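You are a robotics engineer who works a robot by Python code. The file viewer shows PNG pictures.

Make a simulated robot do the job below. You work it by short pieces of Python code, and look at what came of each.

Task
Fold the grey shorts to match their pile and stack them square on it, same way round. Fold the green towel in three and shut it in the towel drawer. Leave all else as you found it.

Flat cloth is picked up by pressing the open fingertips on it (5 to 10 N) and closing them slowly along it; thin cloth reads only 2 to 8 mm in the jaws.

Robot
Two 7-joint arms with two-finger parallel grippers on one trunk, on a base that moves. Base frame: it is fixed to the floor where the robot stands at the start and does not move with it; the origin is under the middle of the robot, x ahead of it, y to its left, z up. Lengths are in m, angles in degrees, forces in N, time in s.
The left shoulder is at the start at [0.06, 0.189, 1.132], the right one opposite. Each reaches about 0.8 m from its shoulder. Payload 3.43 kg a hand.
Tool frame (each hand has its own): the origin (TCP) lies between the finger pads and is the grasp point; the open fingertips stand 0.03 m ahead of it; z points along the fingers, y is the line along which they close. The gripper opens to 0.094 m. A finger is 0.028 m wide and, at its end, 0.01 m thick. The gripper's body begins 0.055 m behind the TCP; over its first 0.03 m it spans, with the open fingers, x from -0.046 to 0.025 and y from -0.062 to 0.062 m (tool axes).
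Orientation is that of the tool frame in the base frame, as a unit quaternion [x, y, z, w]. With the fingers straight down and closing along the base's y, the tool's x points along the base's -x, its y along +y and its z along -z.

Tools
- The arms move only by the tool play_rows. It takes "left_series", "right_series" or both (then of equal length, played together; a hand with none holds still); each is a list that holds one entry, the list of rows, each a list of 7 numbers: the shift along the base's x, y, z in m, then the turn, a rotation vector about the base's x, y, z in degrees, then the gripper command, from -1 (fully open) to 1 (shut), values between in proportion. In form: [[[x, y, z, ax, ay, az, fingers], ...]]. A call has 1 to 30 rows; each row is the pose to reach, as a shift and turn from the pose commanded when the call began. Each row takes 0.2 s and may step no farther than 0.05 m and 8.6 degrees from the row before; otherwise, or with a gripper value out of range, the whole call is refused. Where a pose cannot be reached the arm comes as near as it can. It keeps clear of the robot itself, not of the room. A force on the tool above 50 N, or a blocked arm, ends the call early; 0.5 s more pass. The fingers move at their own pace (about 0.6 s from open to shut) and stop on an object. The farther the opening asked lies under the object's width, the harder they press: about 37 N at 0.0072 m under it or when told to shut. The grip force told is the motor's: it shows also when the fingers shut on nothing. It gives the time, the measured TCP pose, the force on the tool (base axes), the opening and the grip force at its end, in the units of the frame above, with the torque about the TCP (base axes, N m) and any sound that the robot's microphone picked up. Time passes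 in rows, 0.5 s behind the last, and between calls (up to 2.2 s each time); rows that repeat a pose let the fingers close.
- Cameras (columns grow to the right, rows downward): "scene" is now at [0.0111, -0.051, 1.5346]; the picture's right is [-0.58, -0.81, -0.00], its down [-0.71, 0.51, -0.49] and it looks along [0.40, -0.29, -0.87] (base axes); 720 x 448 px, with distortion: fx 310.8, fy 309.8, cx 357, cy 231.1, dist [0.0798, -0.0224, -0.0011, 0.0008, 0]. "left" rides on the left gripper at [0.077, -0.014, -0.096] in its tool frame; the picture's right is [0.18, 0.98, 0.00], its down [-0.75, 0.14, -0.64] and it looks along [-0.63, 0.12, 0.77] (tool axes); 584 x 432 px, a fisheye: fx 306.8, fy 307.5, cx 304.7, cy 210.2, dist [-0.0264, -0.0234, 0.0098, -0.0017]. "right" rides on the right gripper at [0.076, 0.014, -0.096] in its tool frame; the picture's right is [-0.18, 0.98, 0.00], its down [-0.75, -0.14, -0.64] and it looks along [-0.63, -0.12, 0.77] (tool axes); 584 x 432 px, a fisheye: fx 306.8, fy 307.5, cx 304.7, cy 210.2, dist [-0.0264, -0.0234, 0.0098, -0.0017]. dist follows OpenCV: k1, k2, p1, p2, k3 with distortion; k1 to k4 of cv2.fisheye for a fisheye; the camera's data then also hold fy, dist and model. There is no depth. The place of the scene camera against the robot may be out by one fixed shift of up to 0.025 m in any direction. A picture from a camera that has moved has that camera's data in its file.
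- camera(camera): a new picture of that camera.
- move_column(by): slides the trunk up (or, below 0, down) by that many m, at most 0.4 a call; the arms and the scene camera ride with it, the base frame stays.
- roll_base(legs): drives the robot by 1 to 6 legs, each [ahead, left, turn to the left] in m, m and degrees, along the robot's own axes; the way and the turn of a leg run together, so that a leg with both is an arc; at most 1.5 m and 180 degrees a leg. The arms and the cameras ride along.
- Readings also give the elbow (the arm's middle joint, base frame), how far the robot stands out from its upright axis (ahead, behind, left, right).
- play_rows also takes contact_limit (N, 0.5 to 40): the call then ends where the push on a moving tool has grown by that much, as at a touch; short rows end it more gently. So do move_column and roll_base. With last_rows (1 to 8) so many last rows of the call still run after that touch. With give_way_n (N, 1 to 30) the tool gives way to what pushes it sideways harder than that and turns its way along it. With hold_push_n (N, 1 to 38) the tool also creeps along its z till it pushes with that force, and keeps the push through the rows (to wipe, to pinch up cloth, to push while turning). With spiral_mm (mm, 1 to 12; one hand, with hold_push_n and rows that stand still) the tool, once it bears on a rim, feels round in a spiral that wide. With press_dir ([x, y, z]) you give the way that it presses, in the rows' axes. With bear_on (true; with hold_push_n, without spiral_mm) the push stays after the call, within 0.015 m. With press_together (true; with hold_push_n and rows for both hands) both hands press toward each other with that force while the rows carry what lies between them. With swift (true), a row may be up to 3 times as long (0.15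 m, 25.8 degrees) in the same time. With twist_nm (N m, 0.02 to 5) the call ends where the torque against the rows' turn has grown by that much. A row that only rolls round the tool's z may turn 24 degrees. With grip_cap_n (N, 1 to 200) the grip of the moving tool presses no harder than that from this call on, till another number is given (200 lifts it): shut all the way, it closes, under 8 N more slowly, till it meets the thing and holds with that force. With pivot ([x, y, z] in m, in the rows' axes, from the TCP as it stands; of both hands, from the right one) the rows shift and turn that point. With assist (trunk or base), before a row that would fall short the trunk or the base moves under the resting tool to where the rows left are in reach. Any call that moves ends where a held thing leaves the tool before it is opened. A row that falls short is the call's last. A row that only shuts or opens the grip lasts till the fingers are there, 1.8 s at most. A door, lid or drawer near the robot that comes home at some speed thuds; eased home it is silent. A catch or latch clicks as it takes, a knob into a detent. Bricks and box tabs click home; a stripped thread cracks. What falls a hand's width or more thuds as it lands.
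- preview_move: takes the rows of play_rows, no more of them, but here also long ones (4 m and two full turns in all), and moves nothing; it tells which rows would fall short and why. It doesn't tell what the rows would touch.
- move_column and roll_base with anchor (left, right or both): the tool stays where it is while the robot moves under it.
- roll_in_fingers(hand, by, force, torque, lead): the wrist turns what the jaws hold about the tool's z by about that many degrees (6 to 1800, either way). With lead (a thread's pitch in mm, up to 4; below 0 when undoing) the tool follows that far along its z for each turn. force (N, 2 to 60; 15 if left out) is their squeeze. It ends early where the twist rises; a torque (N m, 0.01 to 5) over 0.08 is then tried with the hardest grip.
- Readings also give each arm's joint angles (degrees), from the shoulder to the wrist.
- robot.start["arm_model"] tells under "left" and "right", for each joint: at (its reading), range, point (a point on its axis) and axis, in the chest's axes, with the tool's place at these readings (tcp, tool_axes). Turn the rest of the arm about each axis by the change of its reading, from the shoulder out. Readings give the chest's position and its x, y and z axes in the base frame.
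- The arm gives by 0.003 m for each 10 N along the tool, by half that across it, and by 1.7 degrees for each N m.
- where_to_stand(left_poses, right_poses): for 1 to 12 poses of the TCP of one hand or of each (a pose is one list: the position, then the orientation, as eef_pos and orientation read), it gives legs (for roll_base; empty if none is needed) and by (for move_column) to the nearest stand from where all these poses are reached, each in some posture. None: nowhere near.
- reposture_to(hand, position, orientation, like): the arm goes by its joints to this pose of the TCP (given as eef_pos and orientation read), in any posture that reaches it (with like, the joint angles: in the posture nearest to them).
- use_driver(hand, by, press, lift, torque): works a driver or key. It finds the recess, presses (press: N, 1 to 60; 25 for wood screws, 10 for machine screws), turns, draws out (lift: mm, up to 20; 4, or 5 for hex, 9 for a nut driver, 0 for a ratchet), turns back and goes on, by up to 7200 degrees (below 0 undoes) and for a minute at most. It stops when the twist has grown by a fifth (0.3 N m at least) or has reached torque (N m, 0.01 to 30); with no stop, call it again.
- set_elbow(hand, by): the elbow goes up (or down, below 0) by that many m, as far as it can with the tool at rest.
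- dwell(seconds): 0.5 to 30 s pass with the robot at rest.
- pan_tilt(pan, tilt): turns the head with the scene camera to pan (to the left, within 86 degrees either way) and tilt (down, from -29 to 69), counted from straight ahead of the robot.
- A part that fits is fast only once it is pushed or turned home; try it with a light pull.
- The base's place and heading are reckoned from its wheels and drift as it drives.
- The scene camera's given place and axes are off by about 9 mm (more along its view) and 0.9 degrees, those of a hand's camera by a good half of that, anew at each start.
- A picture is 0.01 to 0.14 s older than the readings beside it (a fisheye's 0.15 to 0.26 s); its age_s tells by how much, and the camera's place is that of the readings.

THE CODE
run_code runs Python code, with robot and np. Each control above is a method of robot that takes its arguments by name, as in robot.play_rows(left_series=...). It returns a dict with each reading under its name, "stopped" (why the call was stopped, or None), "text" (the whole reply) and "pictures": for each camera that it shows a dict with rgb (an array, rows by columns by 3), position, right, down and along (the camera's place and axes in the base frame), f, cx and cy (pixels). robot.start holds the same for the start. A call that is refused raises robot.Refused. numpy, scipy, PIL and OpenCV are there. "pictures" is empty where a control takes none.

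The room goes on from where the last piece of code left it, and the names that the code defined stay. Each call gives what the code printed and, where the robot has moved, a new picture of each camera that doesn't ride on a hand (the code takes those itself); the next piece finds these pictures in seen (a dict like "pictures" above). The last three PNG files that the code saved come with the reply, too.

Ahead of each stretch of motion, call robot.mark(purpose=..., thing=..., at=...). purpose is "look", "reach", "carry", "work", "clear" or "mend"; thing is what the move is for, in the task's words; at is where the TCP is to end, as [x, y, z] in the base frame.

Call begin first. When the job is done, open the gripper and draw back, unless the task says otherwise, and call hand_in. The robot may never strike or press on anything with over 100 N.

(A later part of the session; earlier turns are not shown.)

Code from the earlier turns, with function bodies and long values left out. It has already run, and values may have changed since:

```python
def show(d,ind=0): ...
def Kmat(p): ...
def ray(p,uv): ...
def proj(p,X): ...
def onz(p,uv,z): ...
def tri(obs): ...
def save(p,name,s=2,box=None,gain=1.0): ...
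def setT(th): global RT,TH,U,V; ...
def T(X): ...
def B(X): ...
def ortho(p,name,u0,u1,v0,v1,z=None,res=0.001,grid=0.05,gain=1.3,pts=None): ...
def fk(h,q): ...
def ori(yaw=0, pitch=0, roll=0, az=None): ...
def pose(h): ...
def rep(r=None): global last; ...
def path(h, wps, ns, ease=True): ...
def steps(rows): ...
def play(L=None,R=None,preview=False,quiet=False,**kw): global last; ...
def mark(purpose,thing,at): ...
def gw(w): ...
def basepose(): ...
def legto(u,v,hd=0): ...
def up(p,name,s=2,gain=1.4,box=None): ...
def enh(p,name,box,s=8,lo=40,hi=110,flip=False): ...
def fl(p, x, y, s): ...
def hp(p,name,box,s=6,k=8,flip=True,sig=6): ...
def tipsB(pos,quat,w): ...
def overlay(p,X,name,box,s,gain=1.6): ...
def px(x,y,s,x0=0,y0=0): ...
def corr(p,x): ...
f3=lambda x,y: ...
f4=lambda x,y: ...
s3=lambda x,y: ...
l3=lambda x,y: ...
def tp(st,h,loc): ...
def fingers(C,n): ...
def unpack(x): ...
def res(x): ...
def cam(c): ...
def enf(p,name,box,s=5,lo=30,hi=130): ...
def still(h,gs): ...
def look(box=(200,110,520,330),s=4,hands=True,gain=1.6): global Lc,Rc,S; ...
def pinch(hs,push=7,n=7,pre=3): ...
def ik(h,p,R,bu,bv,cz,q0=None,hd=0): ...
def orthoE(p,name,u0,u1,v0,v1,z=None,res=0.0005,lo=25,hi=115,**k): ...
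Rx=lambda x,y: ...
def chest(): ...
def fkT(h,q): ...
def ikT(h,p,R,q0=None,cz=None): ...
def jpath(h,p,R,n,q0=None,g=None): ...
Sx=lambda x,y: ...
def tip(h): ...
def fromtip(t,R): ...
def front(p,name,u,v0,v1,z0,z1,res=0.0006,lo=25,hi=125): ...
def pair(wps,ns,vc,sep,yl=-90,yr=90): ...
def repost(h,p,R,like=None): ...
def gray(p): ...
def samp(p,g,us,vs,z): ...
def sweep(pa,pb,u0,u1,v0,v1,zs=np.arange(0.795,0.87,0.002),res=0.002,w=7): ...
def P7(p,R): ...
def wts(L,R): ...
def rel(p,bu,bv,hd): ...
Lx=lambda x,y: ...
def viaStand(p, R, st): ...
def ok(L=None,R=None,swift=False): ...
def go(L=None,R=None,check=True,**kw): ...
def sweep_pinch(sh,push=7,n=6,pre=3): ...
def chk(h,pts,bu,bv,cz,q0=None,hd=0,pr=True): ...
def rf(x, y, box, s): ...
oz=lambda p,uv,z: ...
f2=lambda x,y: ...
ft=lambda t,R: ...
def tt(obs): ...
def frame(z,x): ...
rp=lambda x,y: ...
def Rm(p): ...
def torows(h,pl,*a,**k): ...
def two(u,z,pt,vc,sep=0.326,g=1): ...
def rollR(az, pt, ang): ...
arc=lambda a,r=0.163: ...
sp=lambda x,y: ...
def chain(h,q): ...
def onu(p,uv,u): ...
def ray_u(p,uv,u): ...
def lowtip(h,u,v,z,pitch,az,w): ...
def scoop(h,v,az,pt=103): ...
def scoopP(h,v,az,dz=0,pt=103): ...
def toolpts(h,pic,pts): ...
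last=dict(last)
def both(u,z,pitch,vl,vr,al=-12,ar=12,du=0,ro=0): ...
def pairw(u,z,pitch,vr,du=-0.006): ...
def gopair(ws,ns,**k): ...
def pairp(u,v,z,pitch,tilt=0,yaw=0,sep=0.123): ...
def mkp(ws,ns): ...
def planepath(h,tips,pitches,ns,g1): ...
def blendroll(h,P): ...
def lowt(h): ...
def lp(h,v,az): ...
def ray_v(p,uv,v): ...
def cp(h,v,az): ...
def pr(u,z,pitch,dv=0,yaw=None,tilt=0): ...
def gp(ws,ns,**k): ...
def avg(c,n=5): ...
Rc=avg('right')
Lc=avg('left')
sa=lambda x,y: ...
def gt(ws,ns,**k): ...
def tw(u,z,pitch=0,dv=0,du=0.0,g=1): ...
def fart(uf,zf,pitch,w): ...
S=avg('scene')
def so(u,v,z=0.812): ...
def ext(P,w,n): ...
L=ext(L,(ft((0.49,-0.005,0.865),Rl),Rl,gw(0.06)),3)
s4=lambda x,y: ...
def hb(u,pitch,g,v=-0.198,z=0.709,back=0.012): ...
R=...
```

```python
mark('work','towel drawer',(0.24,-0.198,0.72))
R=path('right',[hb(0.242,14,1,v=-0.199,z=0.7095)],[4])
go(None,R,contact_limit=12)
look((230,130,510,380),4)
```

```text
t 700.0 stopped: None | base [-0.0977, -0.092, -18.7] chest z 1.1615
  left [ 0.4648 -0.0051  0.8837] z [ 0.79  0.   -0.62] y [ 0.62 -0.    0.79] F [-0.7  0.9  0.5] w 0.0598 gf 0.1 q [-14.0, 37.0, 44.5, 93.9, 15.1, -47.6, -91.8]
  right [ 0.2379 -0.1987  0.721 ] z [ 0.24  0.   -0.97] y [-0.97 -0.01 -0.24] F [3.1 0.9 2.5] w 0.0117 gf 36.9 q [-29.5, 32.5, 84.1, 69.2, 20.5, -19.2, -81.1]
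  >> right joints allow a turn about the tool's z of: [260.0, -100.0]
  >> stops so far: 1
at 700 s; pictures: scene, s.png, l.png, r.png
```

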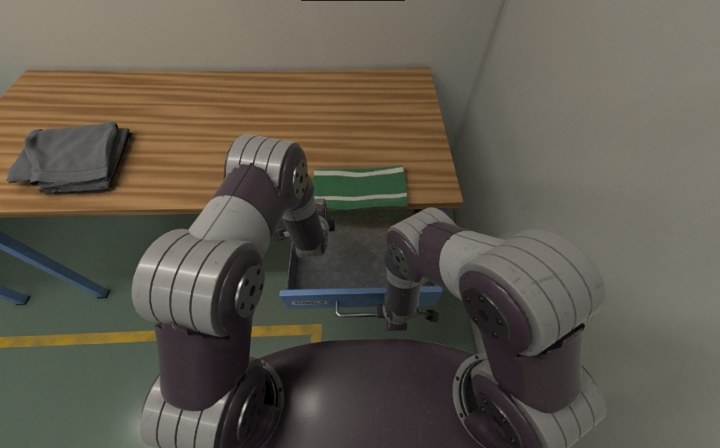

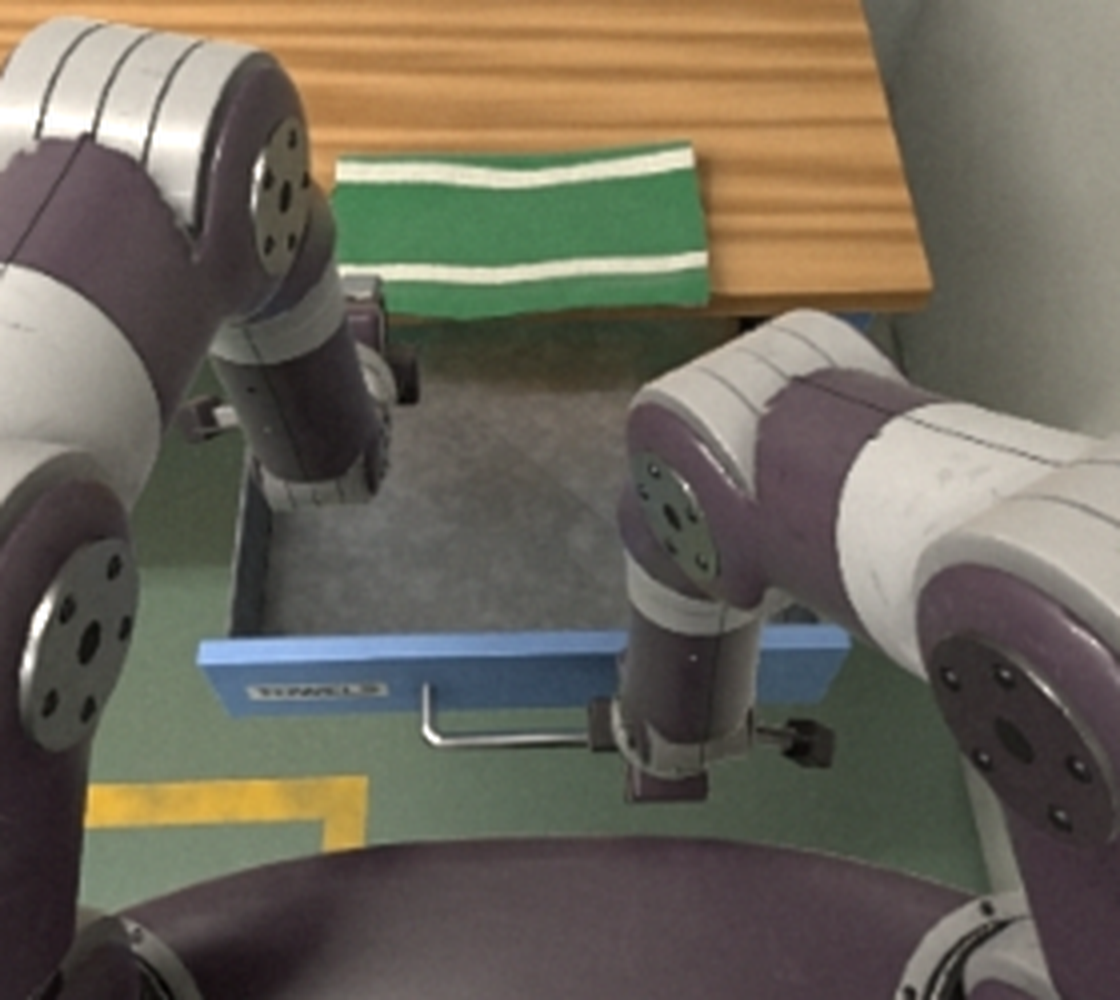

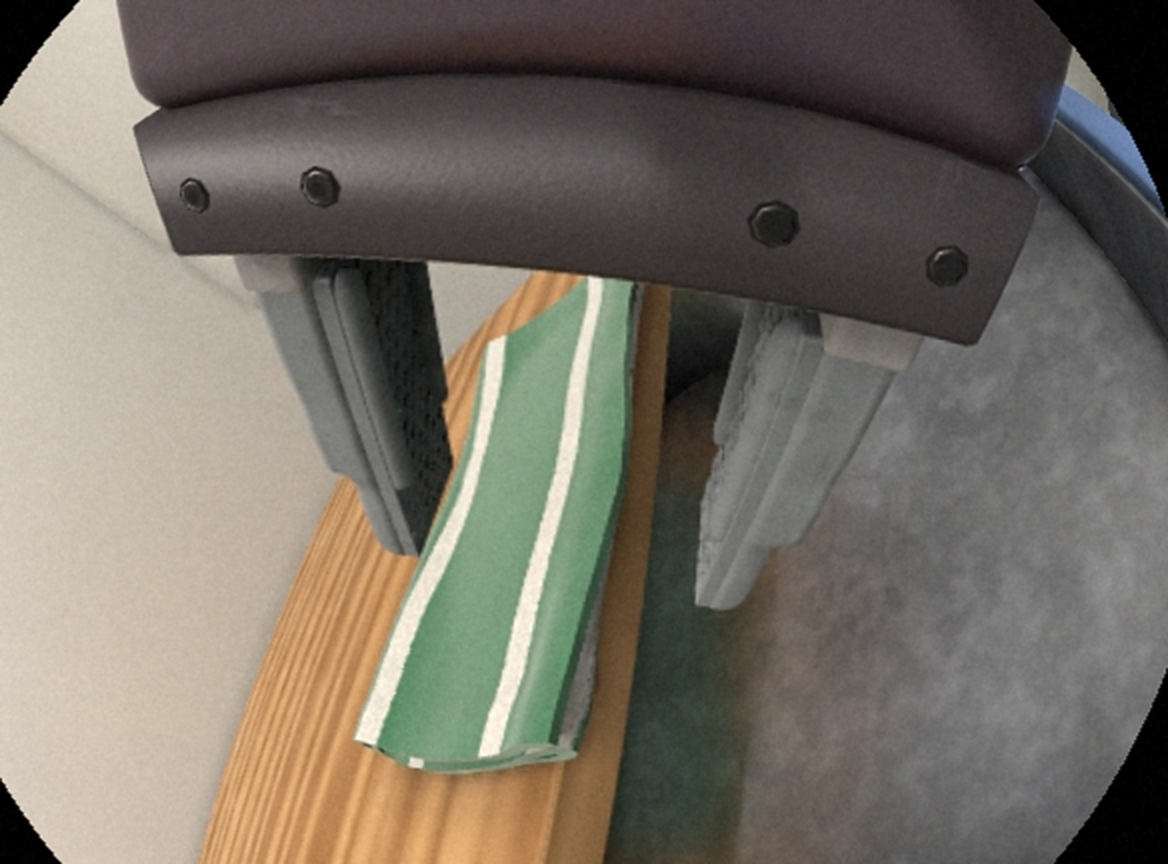

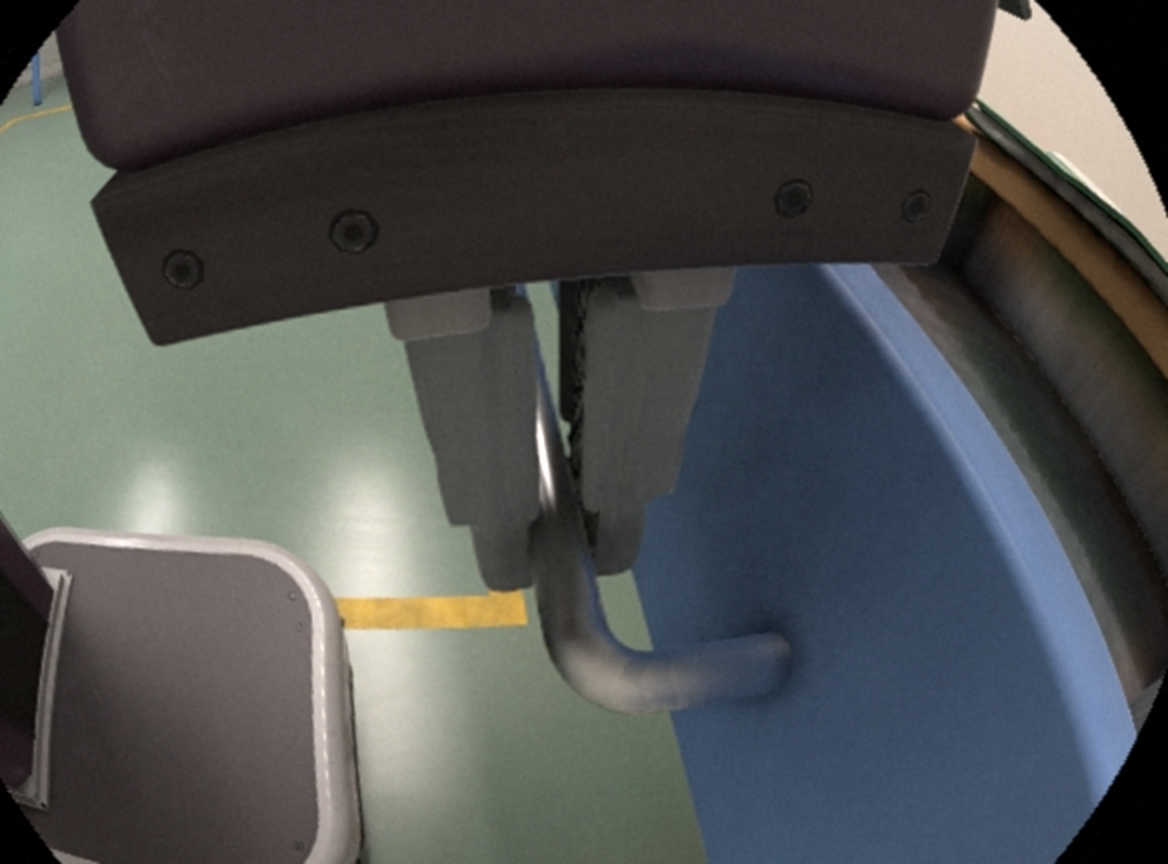

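```python
s4=lambda x,y:(230+x/4,130+y/4)
print('front top',[ray_u(S,s4(*q),0.282) for q in [(199,664),(850,645),(228,716)]],[oz(S,s4(*q),0.771) for q in [(200,645),(848,627)]])
for z in (0.65,0.66,0.67):
    print(z,'floor L edge',[oz(S,s4(*q),z) for q in [(262,633),(270,520)]],'front-floor',[oz(Lc,f2(*q),z) for q in [(1043,195),(1105,265),(1165,340)]],'right-floor',[oz(Lc,f2(*q),z) for q in [(668,400),(726,368)]],'back-floor',[oz(Rc,f2(*q),z) for q in [(962,272),(1075,430),(1165,580)]])
for z in (0.73,0.745,0.76): print(z,'side top',[oz(S,s4(*q),z) for q in [(233,633),(243,510)]],'inner front top',[oz(Lc,f2(*q),z) for q in [(1062,120),(1165,215)]])
```

```text
front top [array([0.282, 0.113, 0.751]), array([ 0.282, -0.342,  0.762]), array([0.282, 0.115, 0.639])] [[0.288, 0.109, 0.771], [0.291, -0.34, 0.771]]
0.65 floor L edge [[0.345, 0.092, 0.65], [0.447, 0.095, 0.65]] front-floor [[0.305, -0.3, 0.65], [0.301, -0.211, 0.65], [0.296, -0.14, 0.65]] right-floor [[0.691, -0.342, 0.65], [0.619, -0.335, 0.65]] back-floor [[0.775, 0.126, 0.65], [0.739, -0.105, 0.65], [0.765, -0.268, 0.65]]
0.66 floor L edge [[0.341, 0.09, 0.66], [0.441, 0.093, 0.66]] front-floor [[0.308, -0.287, 0.66], [0.304, -0.201, 0.66], [0.299, -0.133, 0.66]] right-floor [[0.68, -0.327, 0.66], [0.611, -0.321, 0.66]] back-floor [[0.739, 0.1, 0.66], [0.705, -0.116, 0.66], [0.729, -0.268, 0.66]]
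0.67 floor L edge [[0.337, 0.088, 0.67], [0.436, 0.091, 0.67]] front-floor [[0.31, -0.274, 0.67], [0.307, -0.191, 0.67], [0.302, -0.125, 0.67]] right-floor [[0.67, -0.313, 0.67], [0.602, -0.306, 0.67]] back-floor [[0.702, 0.075, 0.67], [0.672, -0.127, 0.67], [0.694, -0.268, 0.67]]
0.73 side top [[0.313, 0.096, 0.73], [0.414, 0.099, 0.73]] inner front top [[0.28, -0.241, 0.73], [0.279, -0.136, 0.73]]
0.745 side top [[0.307, 0.093, 0.745], [0.406, 0.096, 0.745]] inner front top [[0.288, -0.218, 0.745], [0.287, -0.121, 0.745]]
0.76 side top [[0.301, 0.089, 0.76], [0.398, 0.092, 0.76]] inner front top [[0.296, -0.195, 0.76], [0.295, -0.105, 0.76]]
at 700 s; pictures: none, as the robot has not moved
```

```python
mark('reach','green towel',(0.51,-0.117,0.82))
VL,VR=-0.028,-0.206
def tp(h,u,z,pitch,g,v=None):
    R=ori(-90 if h=='left' else 90,pitch,az=0);v=(VL if h=='left' else VR) if v is None else v
    return (ft((u,v,z),R),R,g)
R=path('right',[hb(0.241,14,gw(0.03),v=-0.199,z=0.712),tp('right',0.236,0.76,10,gw(0.03),-0.203),tp('right',0.275,0.815,12,gw(0.04),-0.21),tp('right',0.39,0.835,38,gw(0.055)),lowtip('right',0.50,VR,0.795,68,0,0.06),lowtip('right',0.535,VR,0.786,78,0,0.06)],[2,2,2,4,4,2])
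L=path('left',[(None,),lowtip('left',0.50,VL+0.005,0.80,68,0,0.06),lowtip('left',0.535,VL,0.786,78,0,0.06)],[9,5,2])
bp=basepose();chk('right',[x[:2] for x in R],*bp[0],1.162,hd=bp[1]);chk('left',[x[:2] for x in L[-3:]],*bp[0],1.162,hd=bp[1])
go(L,R)
look((230,130,510,380),4)
```

```text
right ([-29, 33, 84, 69, 21, -19, -81], 0.0)
    right ([-29, 33, 84, 69, 21, -19, -82], 0.0)
    right ([-28, 26, 83, 76, 21, -16, -82], 0.0)
    right ([-27, 17, 79, 86, 22, -12, -85], 0.0001)
    right ([-25, 13, 73, 94, 25, -11, -90], 0.0002)
    right ([-23, 14, 64, 98, 29, -9, -96], 0.0002)
    right ([-23, 13, 66, 97, 28, -15, -95], 0.0)
    right ([-23, 13, 68, 94, 27, -21, -95], 0.0)
    right ([-22, 15, 69, 91, 26, -27, -94], 0.0)
    right ([-22, 18, 70, 87, 25, -33, -94], 0.0)
    right ([-21, 22, 71, 81, 23, -40, -93], 0.0)
    right ([-20, 29, 72, 73, 22, -47, -93], 0.0001)
    right ([-19, 37, 71, 65, 21, -54, -93], 0.0001)
    right ([-19, 46, 69, 57, 20, -61, -93], 0.0001)
    right ([-18, 53, 67, 51, 19, -64, -93], 0.0)
    right ([-18, 60, 64, 45, 19, -68, -93], 0.0001)
    left ([-18, 55, 47, 78, 18, -68, -90], 0.0001)
    left ([-18, 61, 46, 72, 18, -72, -90], 0.0)
    left ([-17, 68, 44, 66, 18, -75, -91], 0.0)
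t 704.3 stopped: None | base [-0.0977, -0.092, -18.7] chest z 1.1593
  left [ 0.5126 -0.0286  0.8212] z [ 0.98  0.   -0.21] y [0.21 0.   0.98] F [-0.7  0.9  0.6] w 0.0598 gf 0.1 q [-17.6, 66.3, 45.3, 65.5, 17.9, -75.6, -90.9]
  right [ 0.5126 -0.2065  0.8204] z [ 0.98  0.01 -0.21] y [-0.21  0.02 -0.98] F [ 0.6  0.  -0.1] w 0.0609 gf 0.0 q [-17.6, 57.5, 68.6, 42.7, 18.4, -67.1, -92.6]
  >> left joints allow a turn about the tool's z of: [80.0, -260.0]
  >> right joints allow a turn about the tool's z of: [270.0, -80.0]
  >> stops so far: 1
at 704 s; pictures: scene, s.png, l.png, r.png
```

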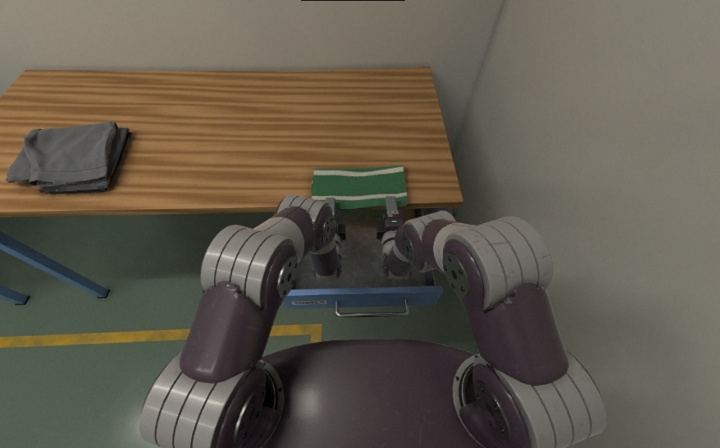

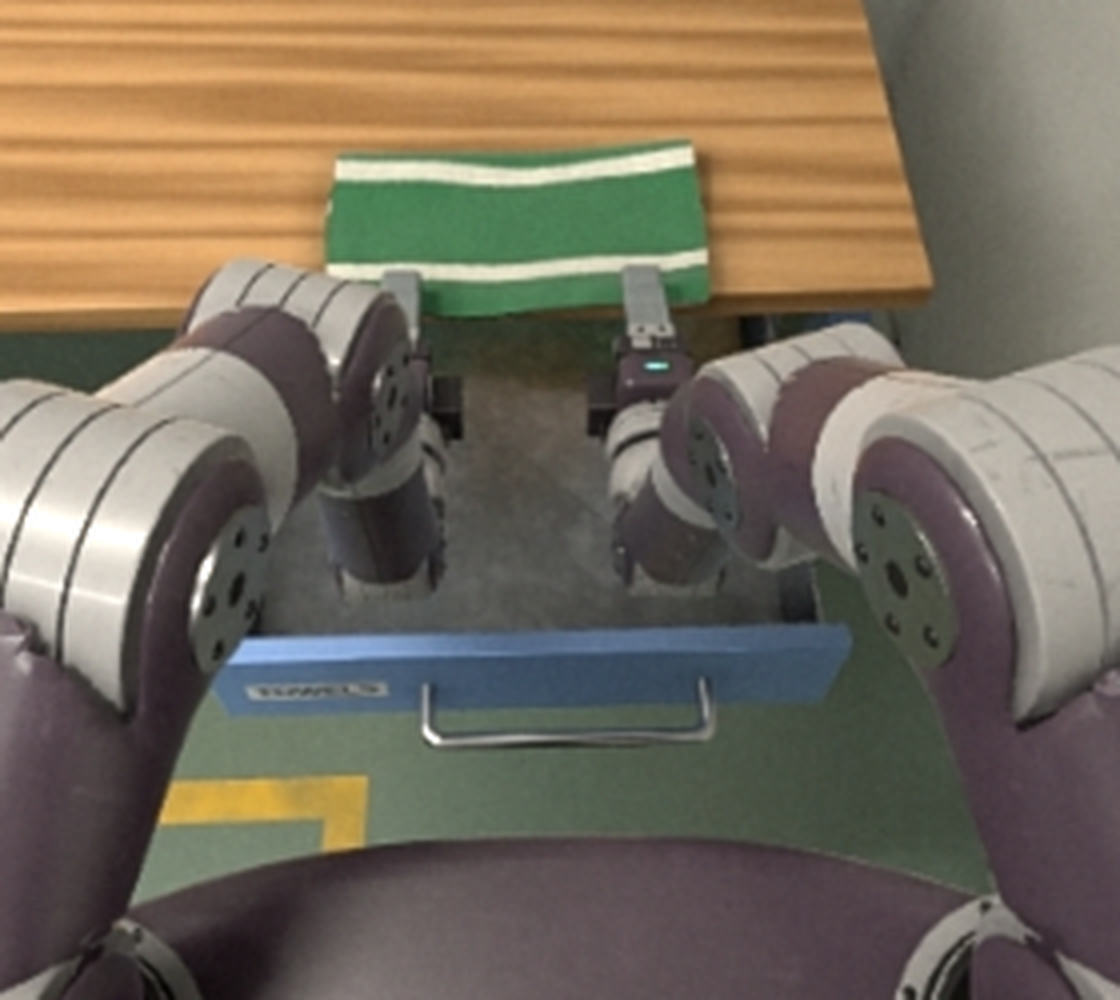

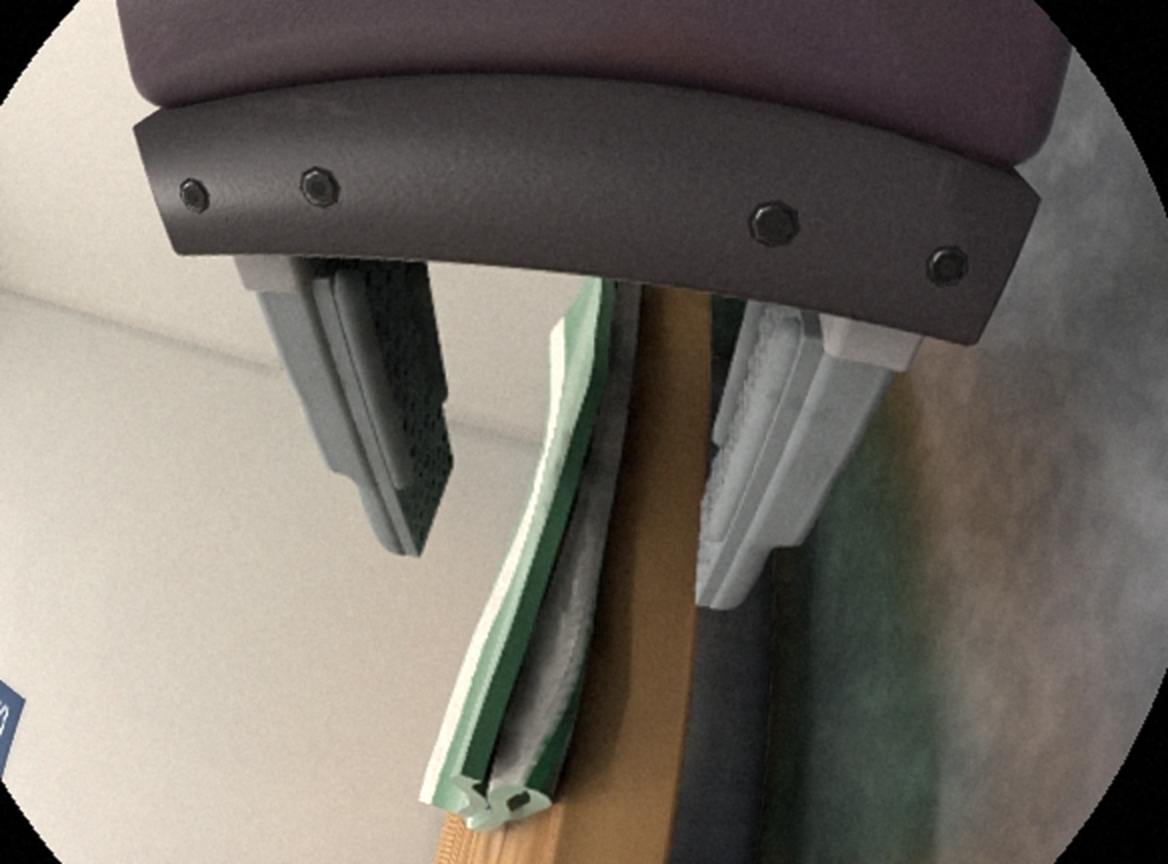

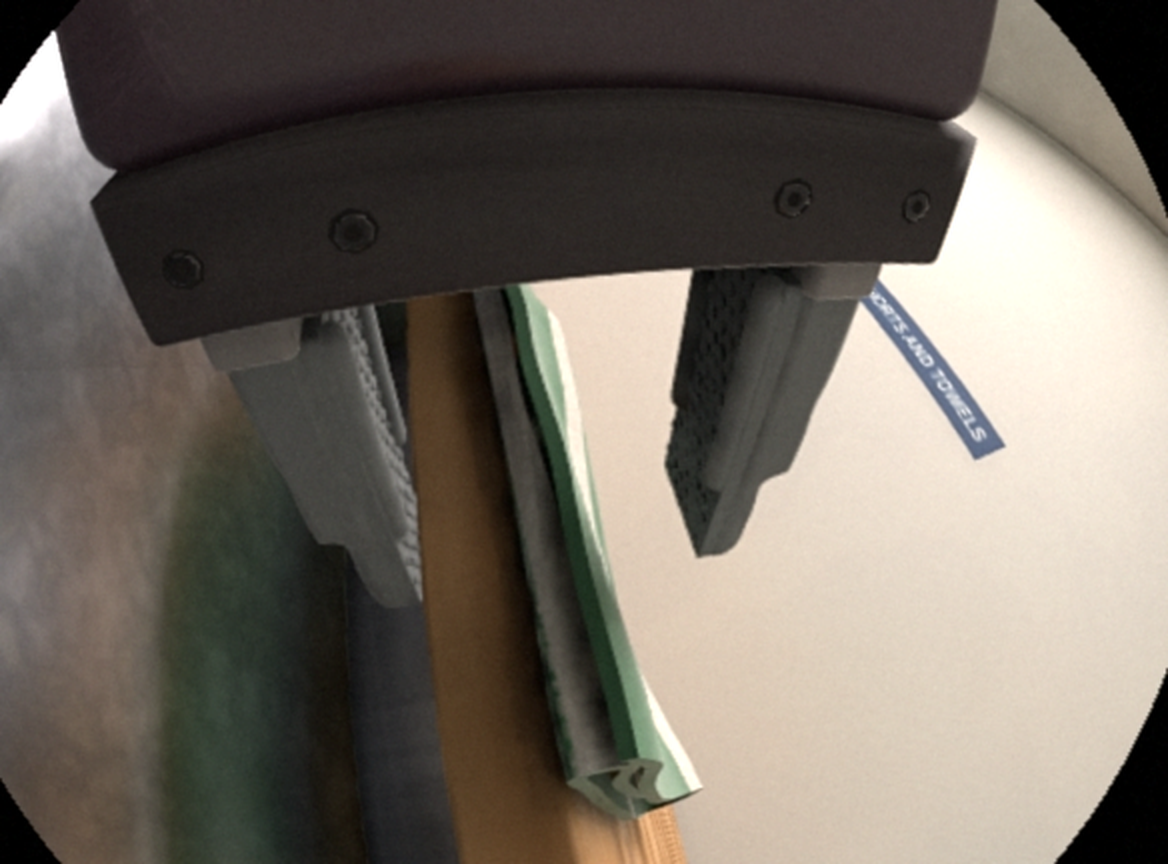

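```python
def lq(h,v): return [lowtip(h,0.557,v,0.788,80,0,0.058),lowtip(h,0.559,v,0.805,81,0,0.052),lowtip(h,0.561,v,0.8165,81,0,0.045),lowtip(h,0.58,v,0.8165,81,0,0.04)]
go(path('left',lq('left',VL),[2,2,1,3]),path('right',lq('right',VR),[2,2,1,3]))
print(lowt('left'),lowt('right'))
look((280,140,440,260),6)
```

```text
t 706.4 stopped: None | base [-0.0977, -0.092, -18.7] chest z 1.1593
  left [ 0.5534 -0.0272  0.8409] z [ 0.99 -0.01 -0.16] y [ 0.16 -0.    0.99] F [-0.9  1.1  0.3] w 0.0415 gf 0.0 q [-15.3, 67.8, 41.3, 61.3, 15.5, -71.9, -92.6]
  right [ 0.5528 -0.2064  0.841 ] z [ 0.99  0.   -0.16] y [-0.16  0.   -0.99] F [ 0.4 -0.1  0.1] w 0.0417 gf 0.1 q [-15.9, 60.4, 63.1, 39.1, 17.2, -64.5, -94.9]
  >> left joints allow a turn about the tool's z of: [80.0, -260.0]
  >> right joints allow a turn about the tool's z of: [270.0, -80.0]
  >> stops so far: 1
[ 0.5798 -0.0274  0.8157] [ 0.5792 -0.2062  0.8157]
at 707 s; pictures: scene, s.png, l.png, r.png
```

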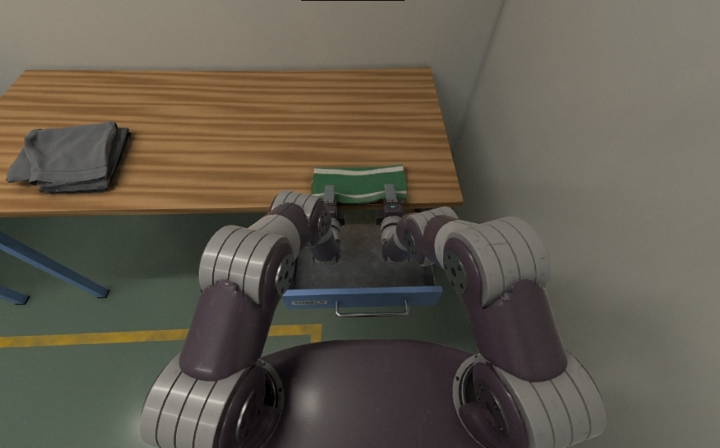

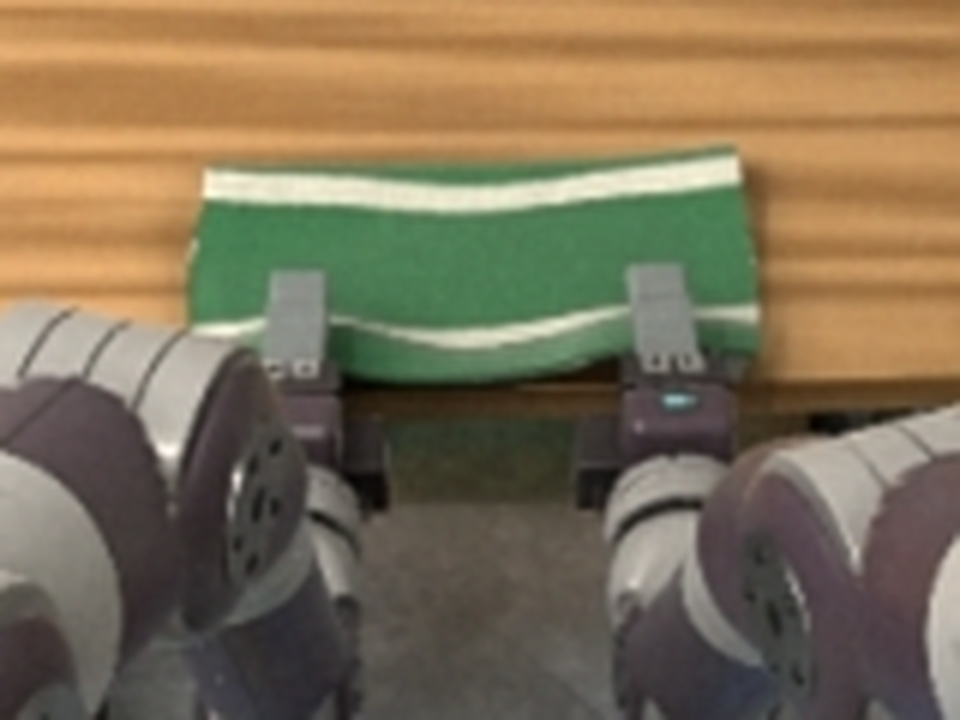

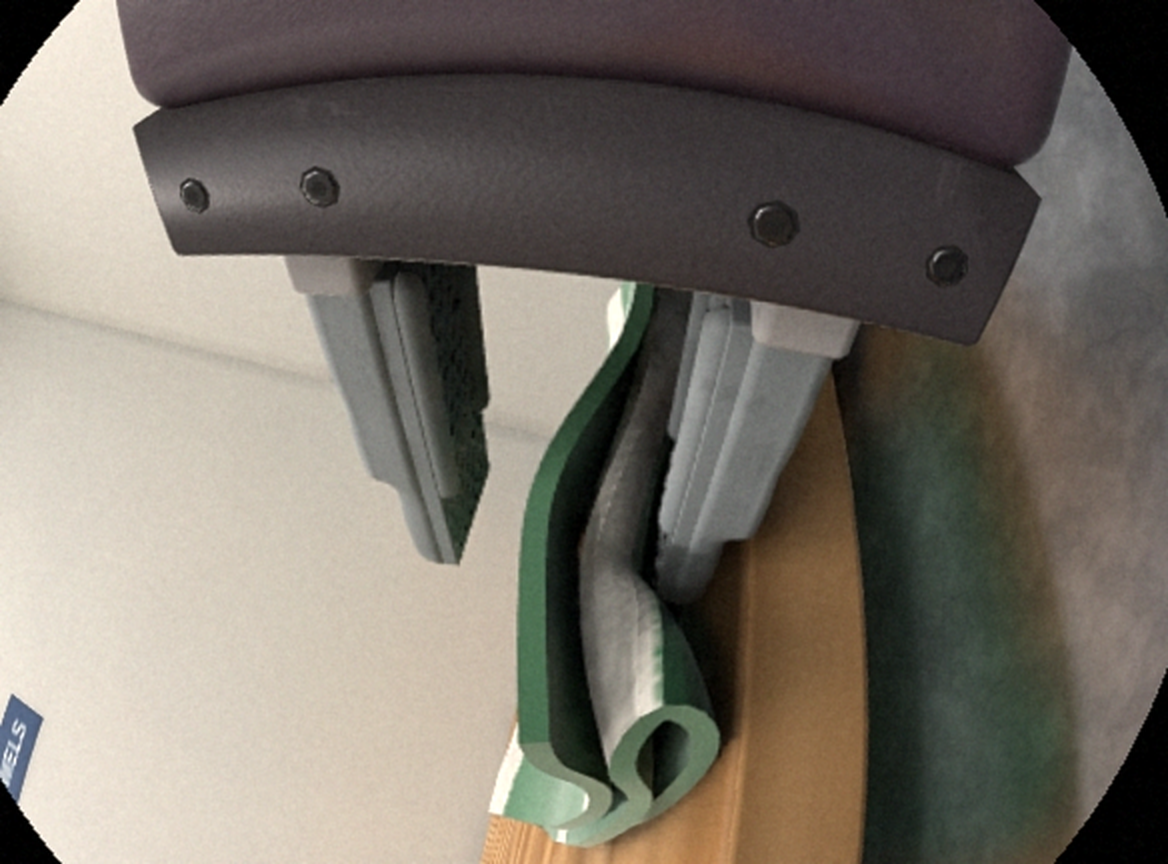

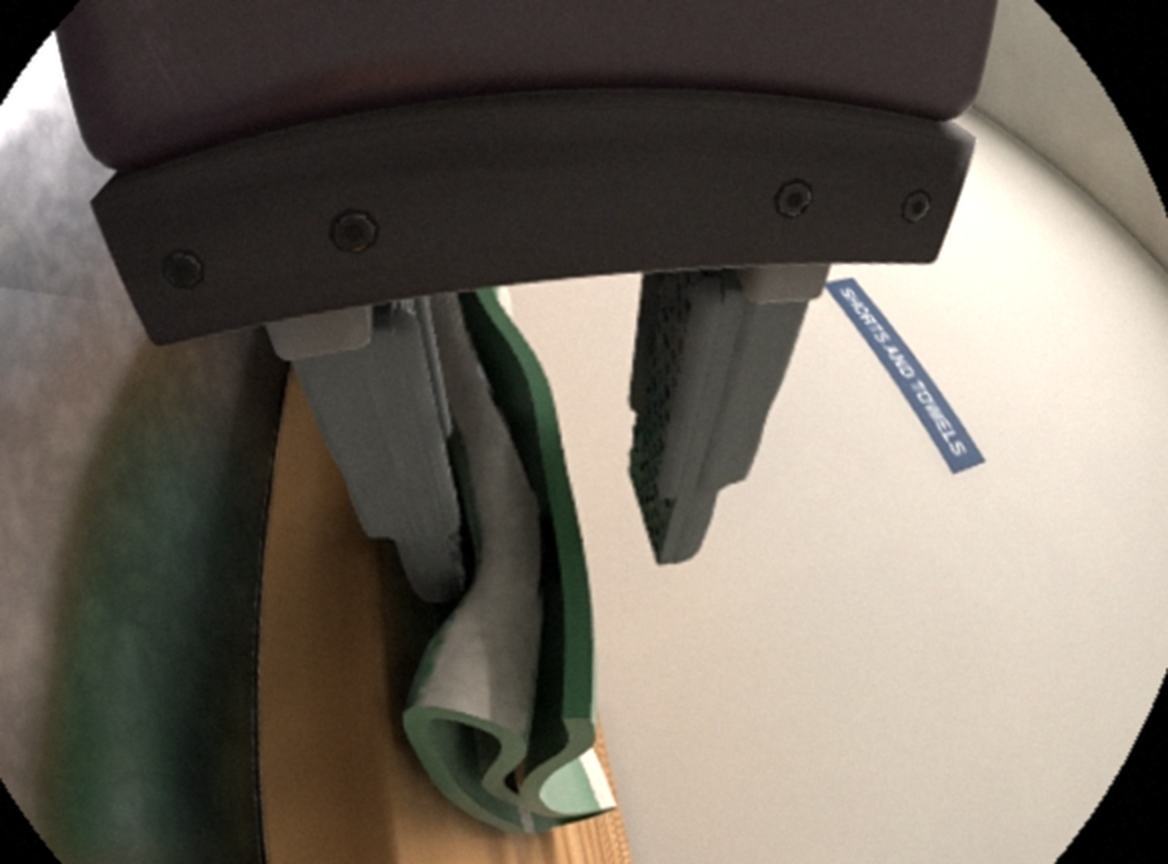

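```python
print(ray_v(Lc,f2(540,745),0.027),ray_v(Lc,f2(668,706),0.03),ray_v(Rc,f2(578,719),-0.262),ray_v(Rc,f2(440,708),-0.262))
mark('carry','green towel',(0.52,-0.117,0.86))
def cq(h,v):
    e=lowtip(h,0.581,v,0.821,81,0,0.01);return [lowtip(h,0.581,v,0.82,81,0,0.025),(e[0],e[1],1),(e[0],e[1],1),tp(h,0.55,0.852,74,1)]
go(path('left',cq('left',VL),[2,2,2,2]),path('right',cq('right',VR),[2,2,2,2]))
look((280,140,440,260),6)
```

```text
[0.553, 0.027, 0.835] [0.511, 0.03, 0.829] [0.536, -0.262, 0.836] [0.519, -0.262, 0.823]
t 708.6 stopped: None | base [-0.0977, -0.092, -18.7] chest z 1.1592
  left [ 0.5208 -0.0289  0.8598] z [ 0.96  0.01 -0.27] y [0.27 0.   0.96] F [-0.4  0.9  0.2] w 0.0088 gf 11.8 q [-17.2, 56.0, 45.5, 72.9, 18.2, -68.9, -91.8]
  right [ 0.5212 -0.2054  0.8605] z [ 0.96 -0.   -0.27] y [-0.27 -0.   -0.96] F [ 1.1  0.2 -0.1] w 0.0087 gf 10.4 q [-17.4, 45.7, 69.6, 50.7, 19.4, -60.8, -95.0]
  >> left joints allow a turn about the tool's z of: [80.0, -260.0]
  >> right joints allow a turn about the tool's z of: [270.0, -80.0]
  >> stops so far: 1
at 709 s; pictures: scene, s.png, l.png, r.png
```

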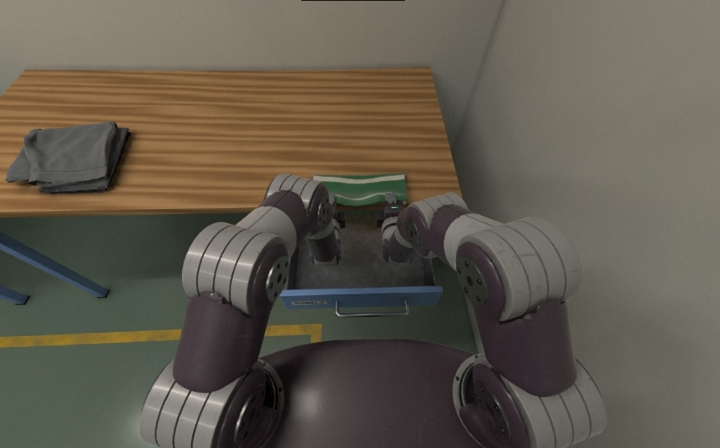

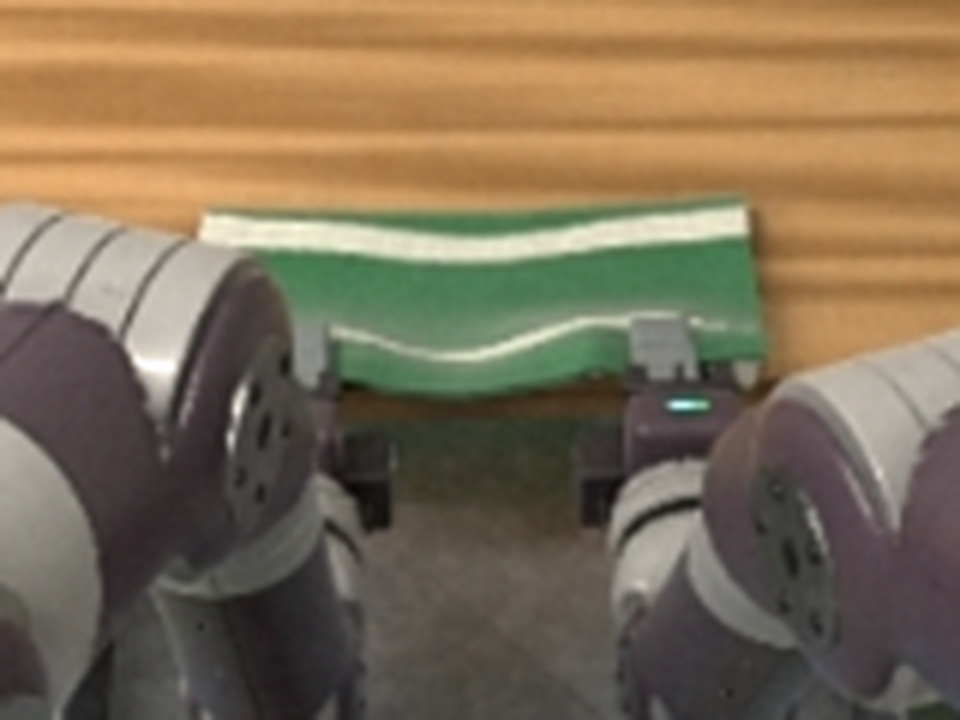

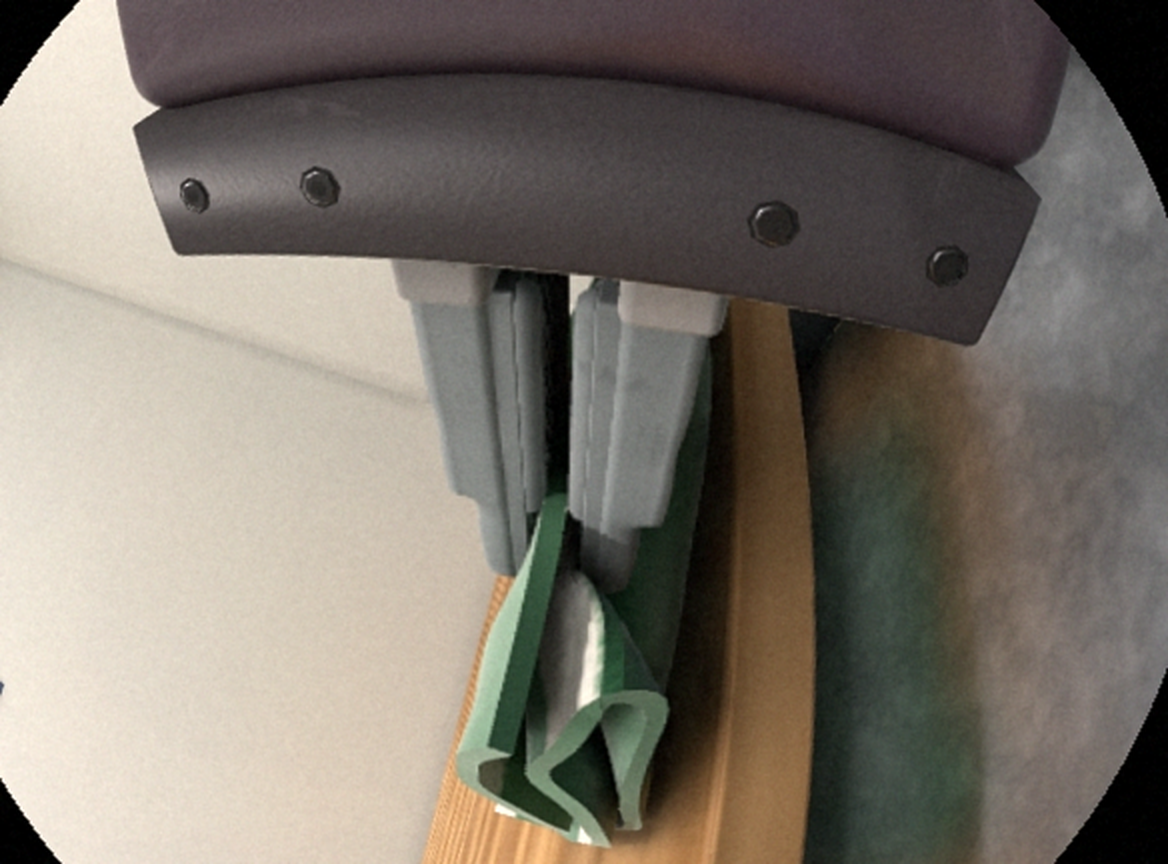

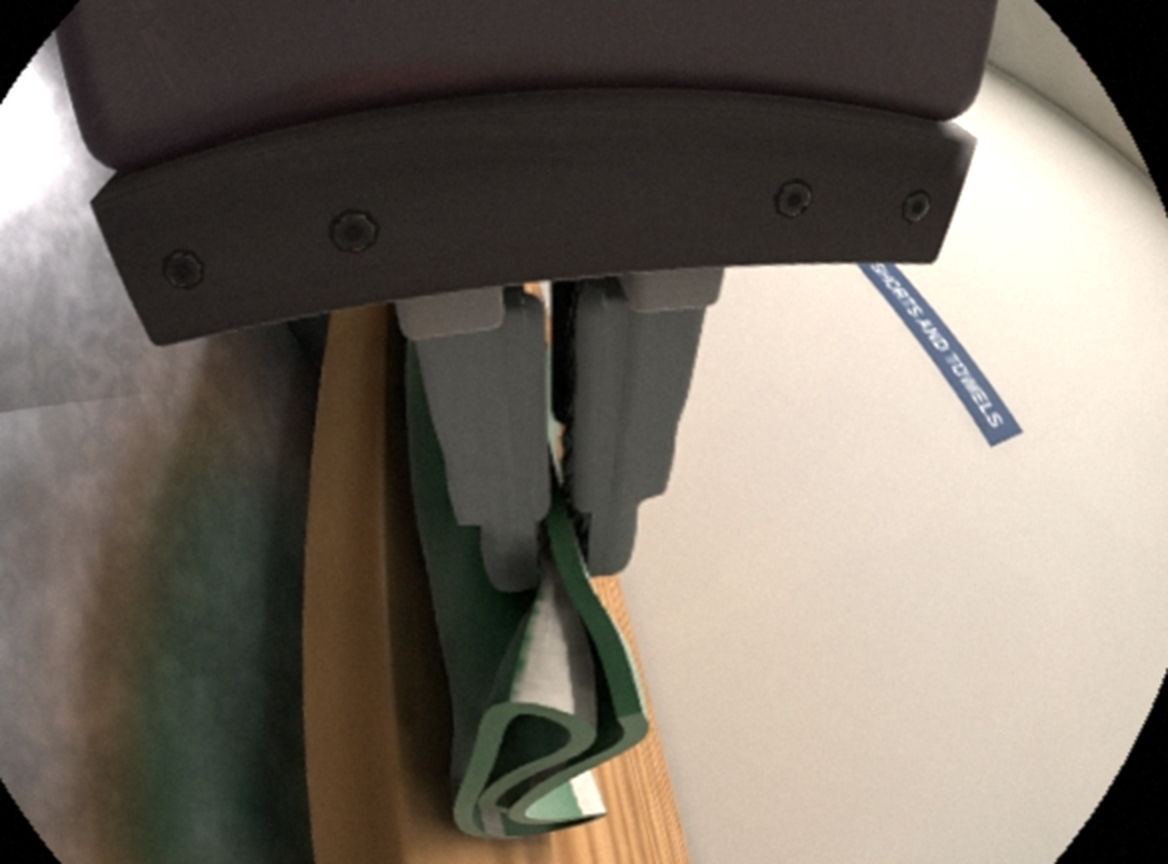

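```python
mark('carry','green towel',(0.51,-0.117,0.785))
def gq(ws,ns,**k):
    return go(path('left',[tp('left',*w) for w in ws],ns),path('right',[tp('right',*w) for w in ws],ns),**k)
gq([(0.505,0.895,64,1),(0.478,0.918,57,1),(0.488,0.86,57,1),(0.515,0.805,59,1),(0.535,0.768,58,1)],[2,2,2,2,2])
look((260,140,460,320),5)
```

```text
t 711.3 stopped: None | base [-0.0977, -0.092, -18.7] chest z 1.1594
  left [ 0.5096 -0.0276  0.7847] z [ 0.85  0.   -0.53] y [0.53 0.   0.85] F [-0.8  1.   0.1] w 0.0087 gf 12.0 q [-16.2, 62.7, 42.0, 68.8, 17.4, -52.0, -92.0]
  right [ 0.5092 -0.2059  0.7841] z [ 0.85 -0.   -0.53] y [-0.53 -0.   -0.85] F [0.3 0.1 0. ] w 0.0087 gf 10.3 q [-16.9, 54.3, 63.6, 48.4, 20.5, -45.1, -95.9]
  >> left joints allow a turn about the tool's z of: [80.0, -270.0]
  >> right joints allow a turn about the tool's z of: [280.0, -80.0]
  >> stops so far: 1
at 711 s; pictures: scene, s.png, l.png, r.png
```

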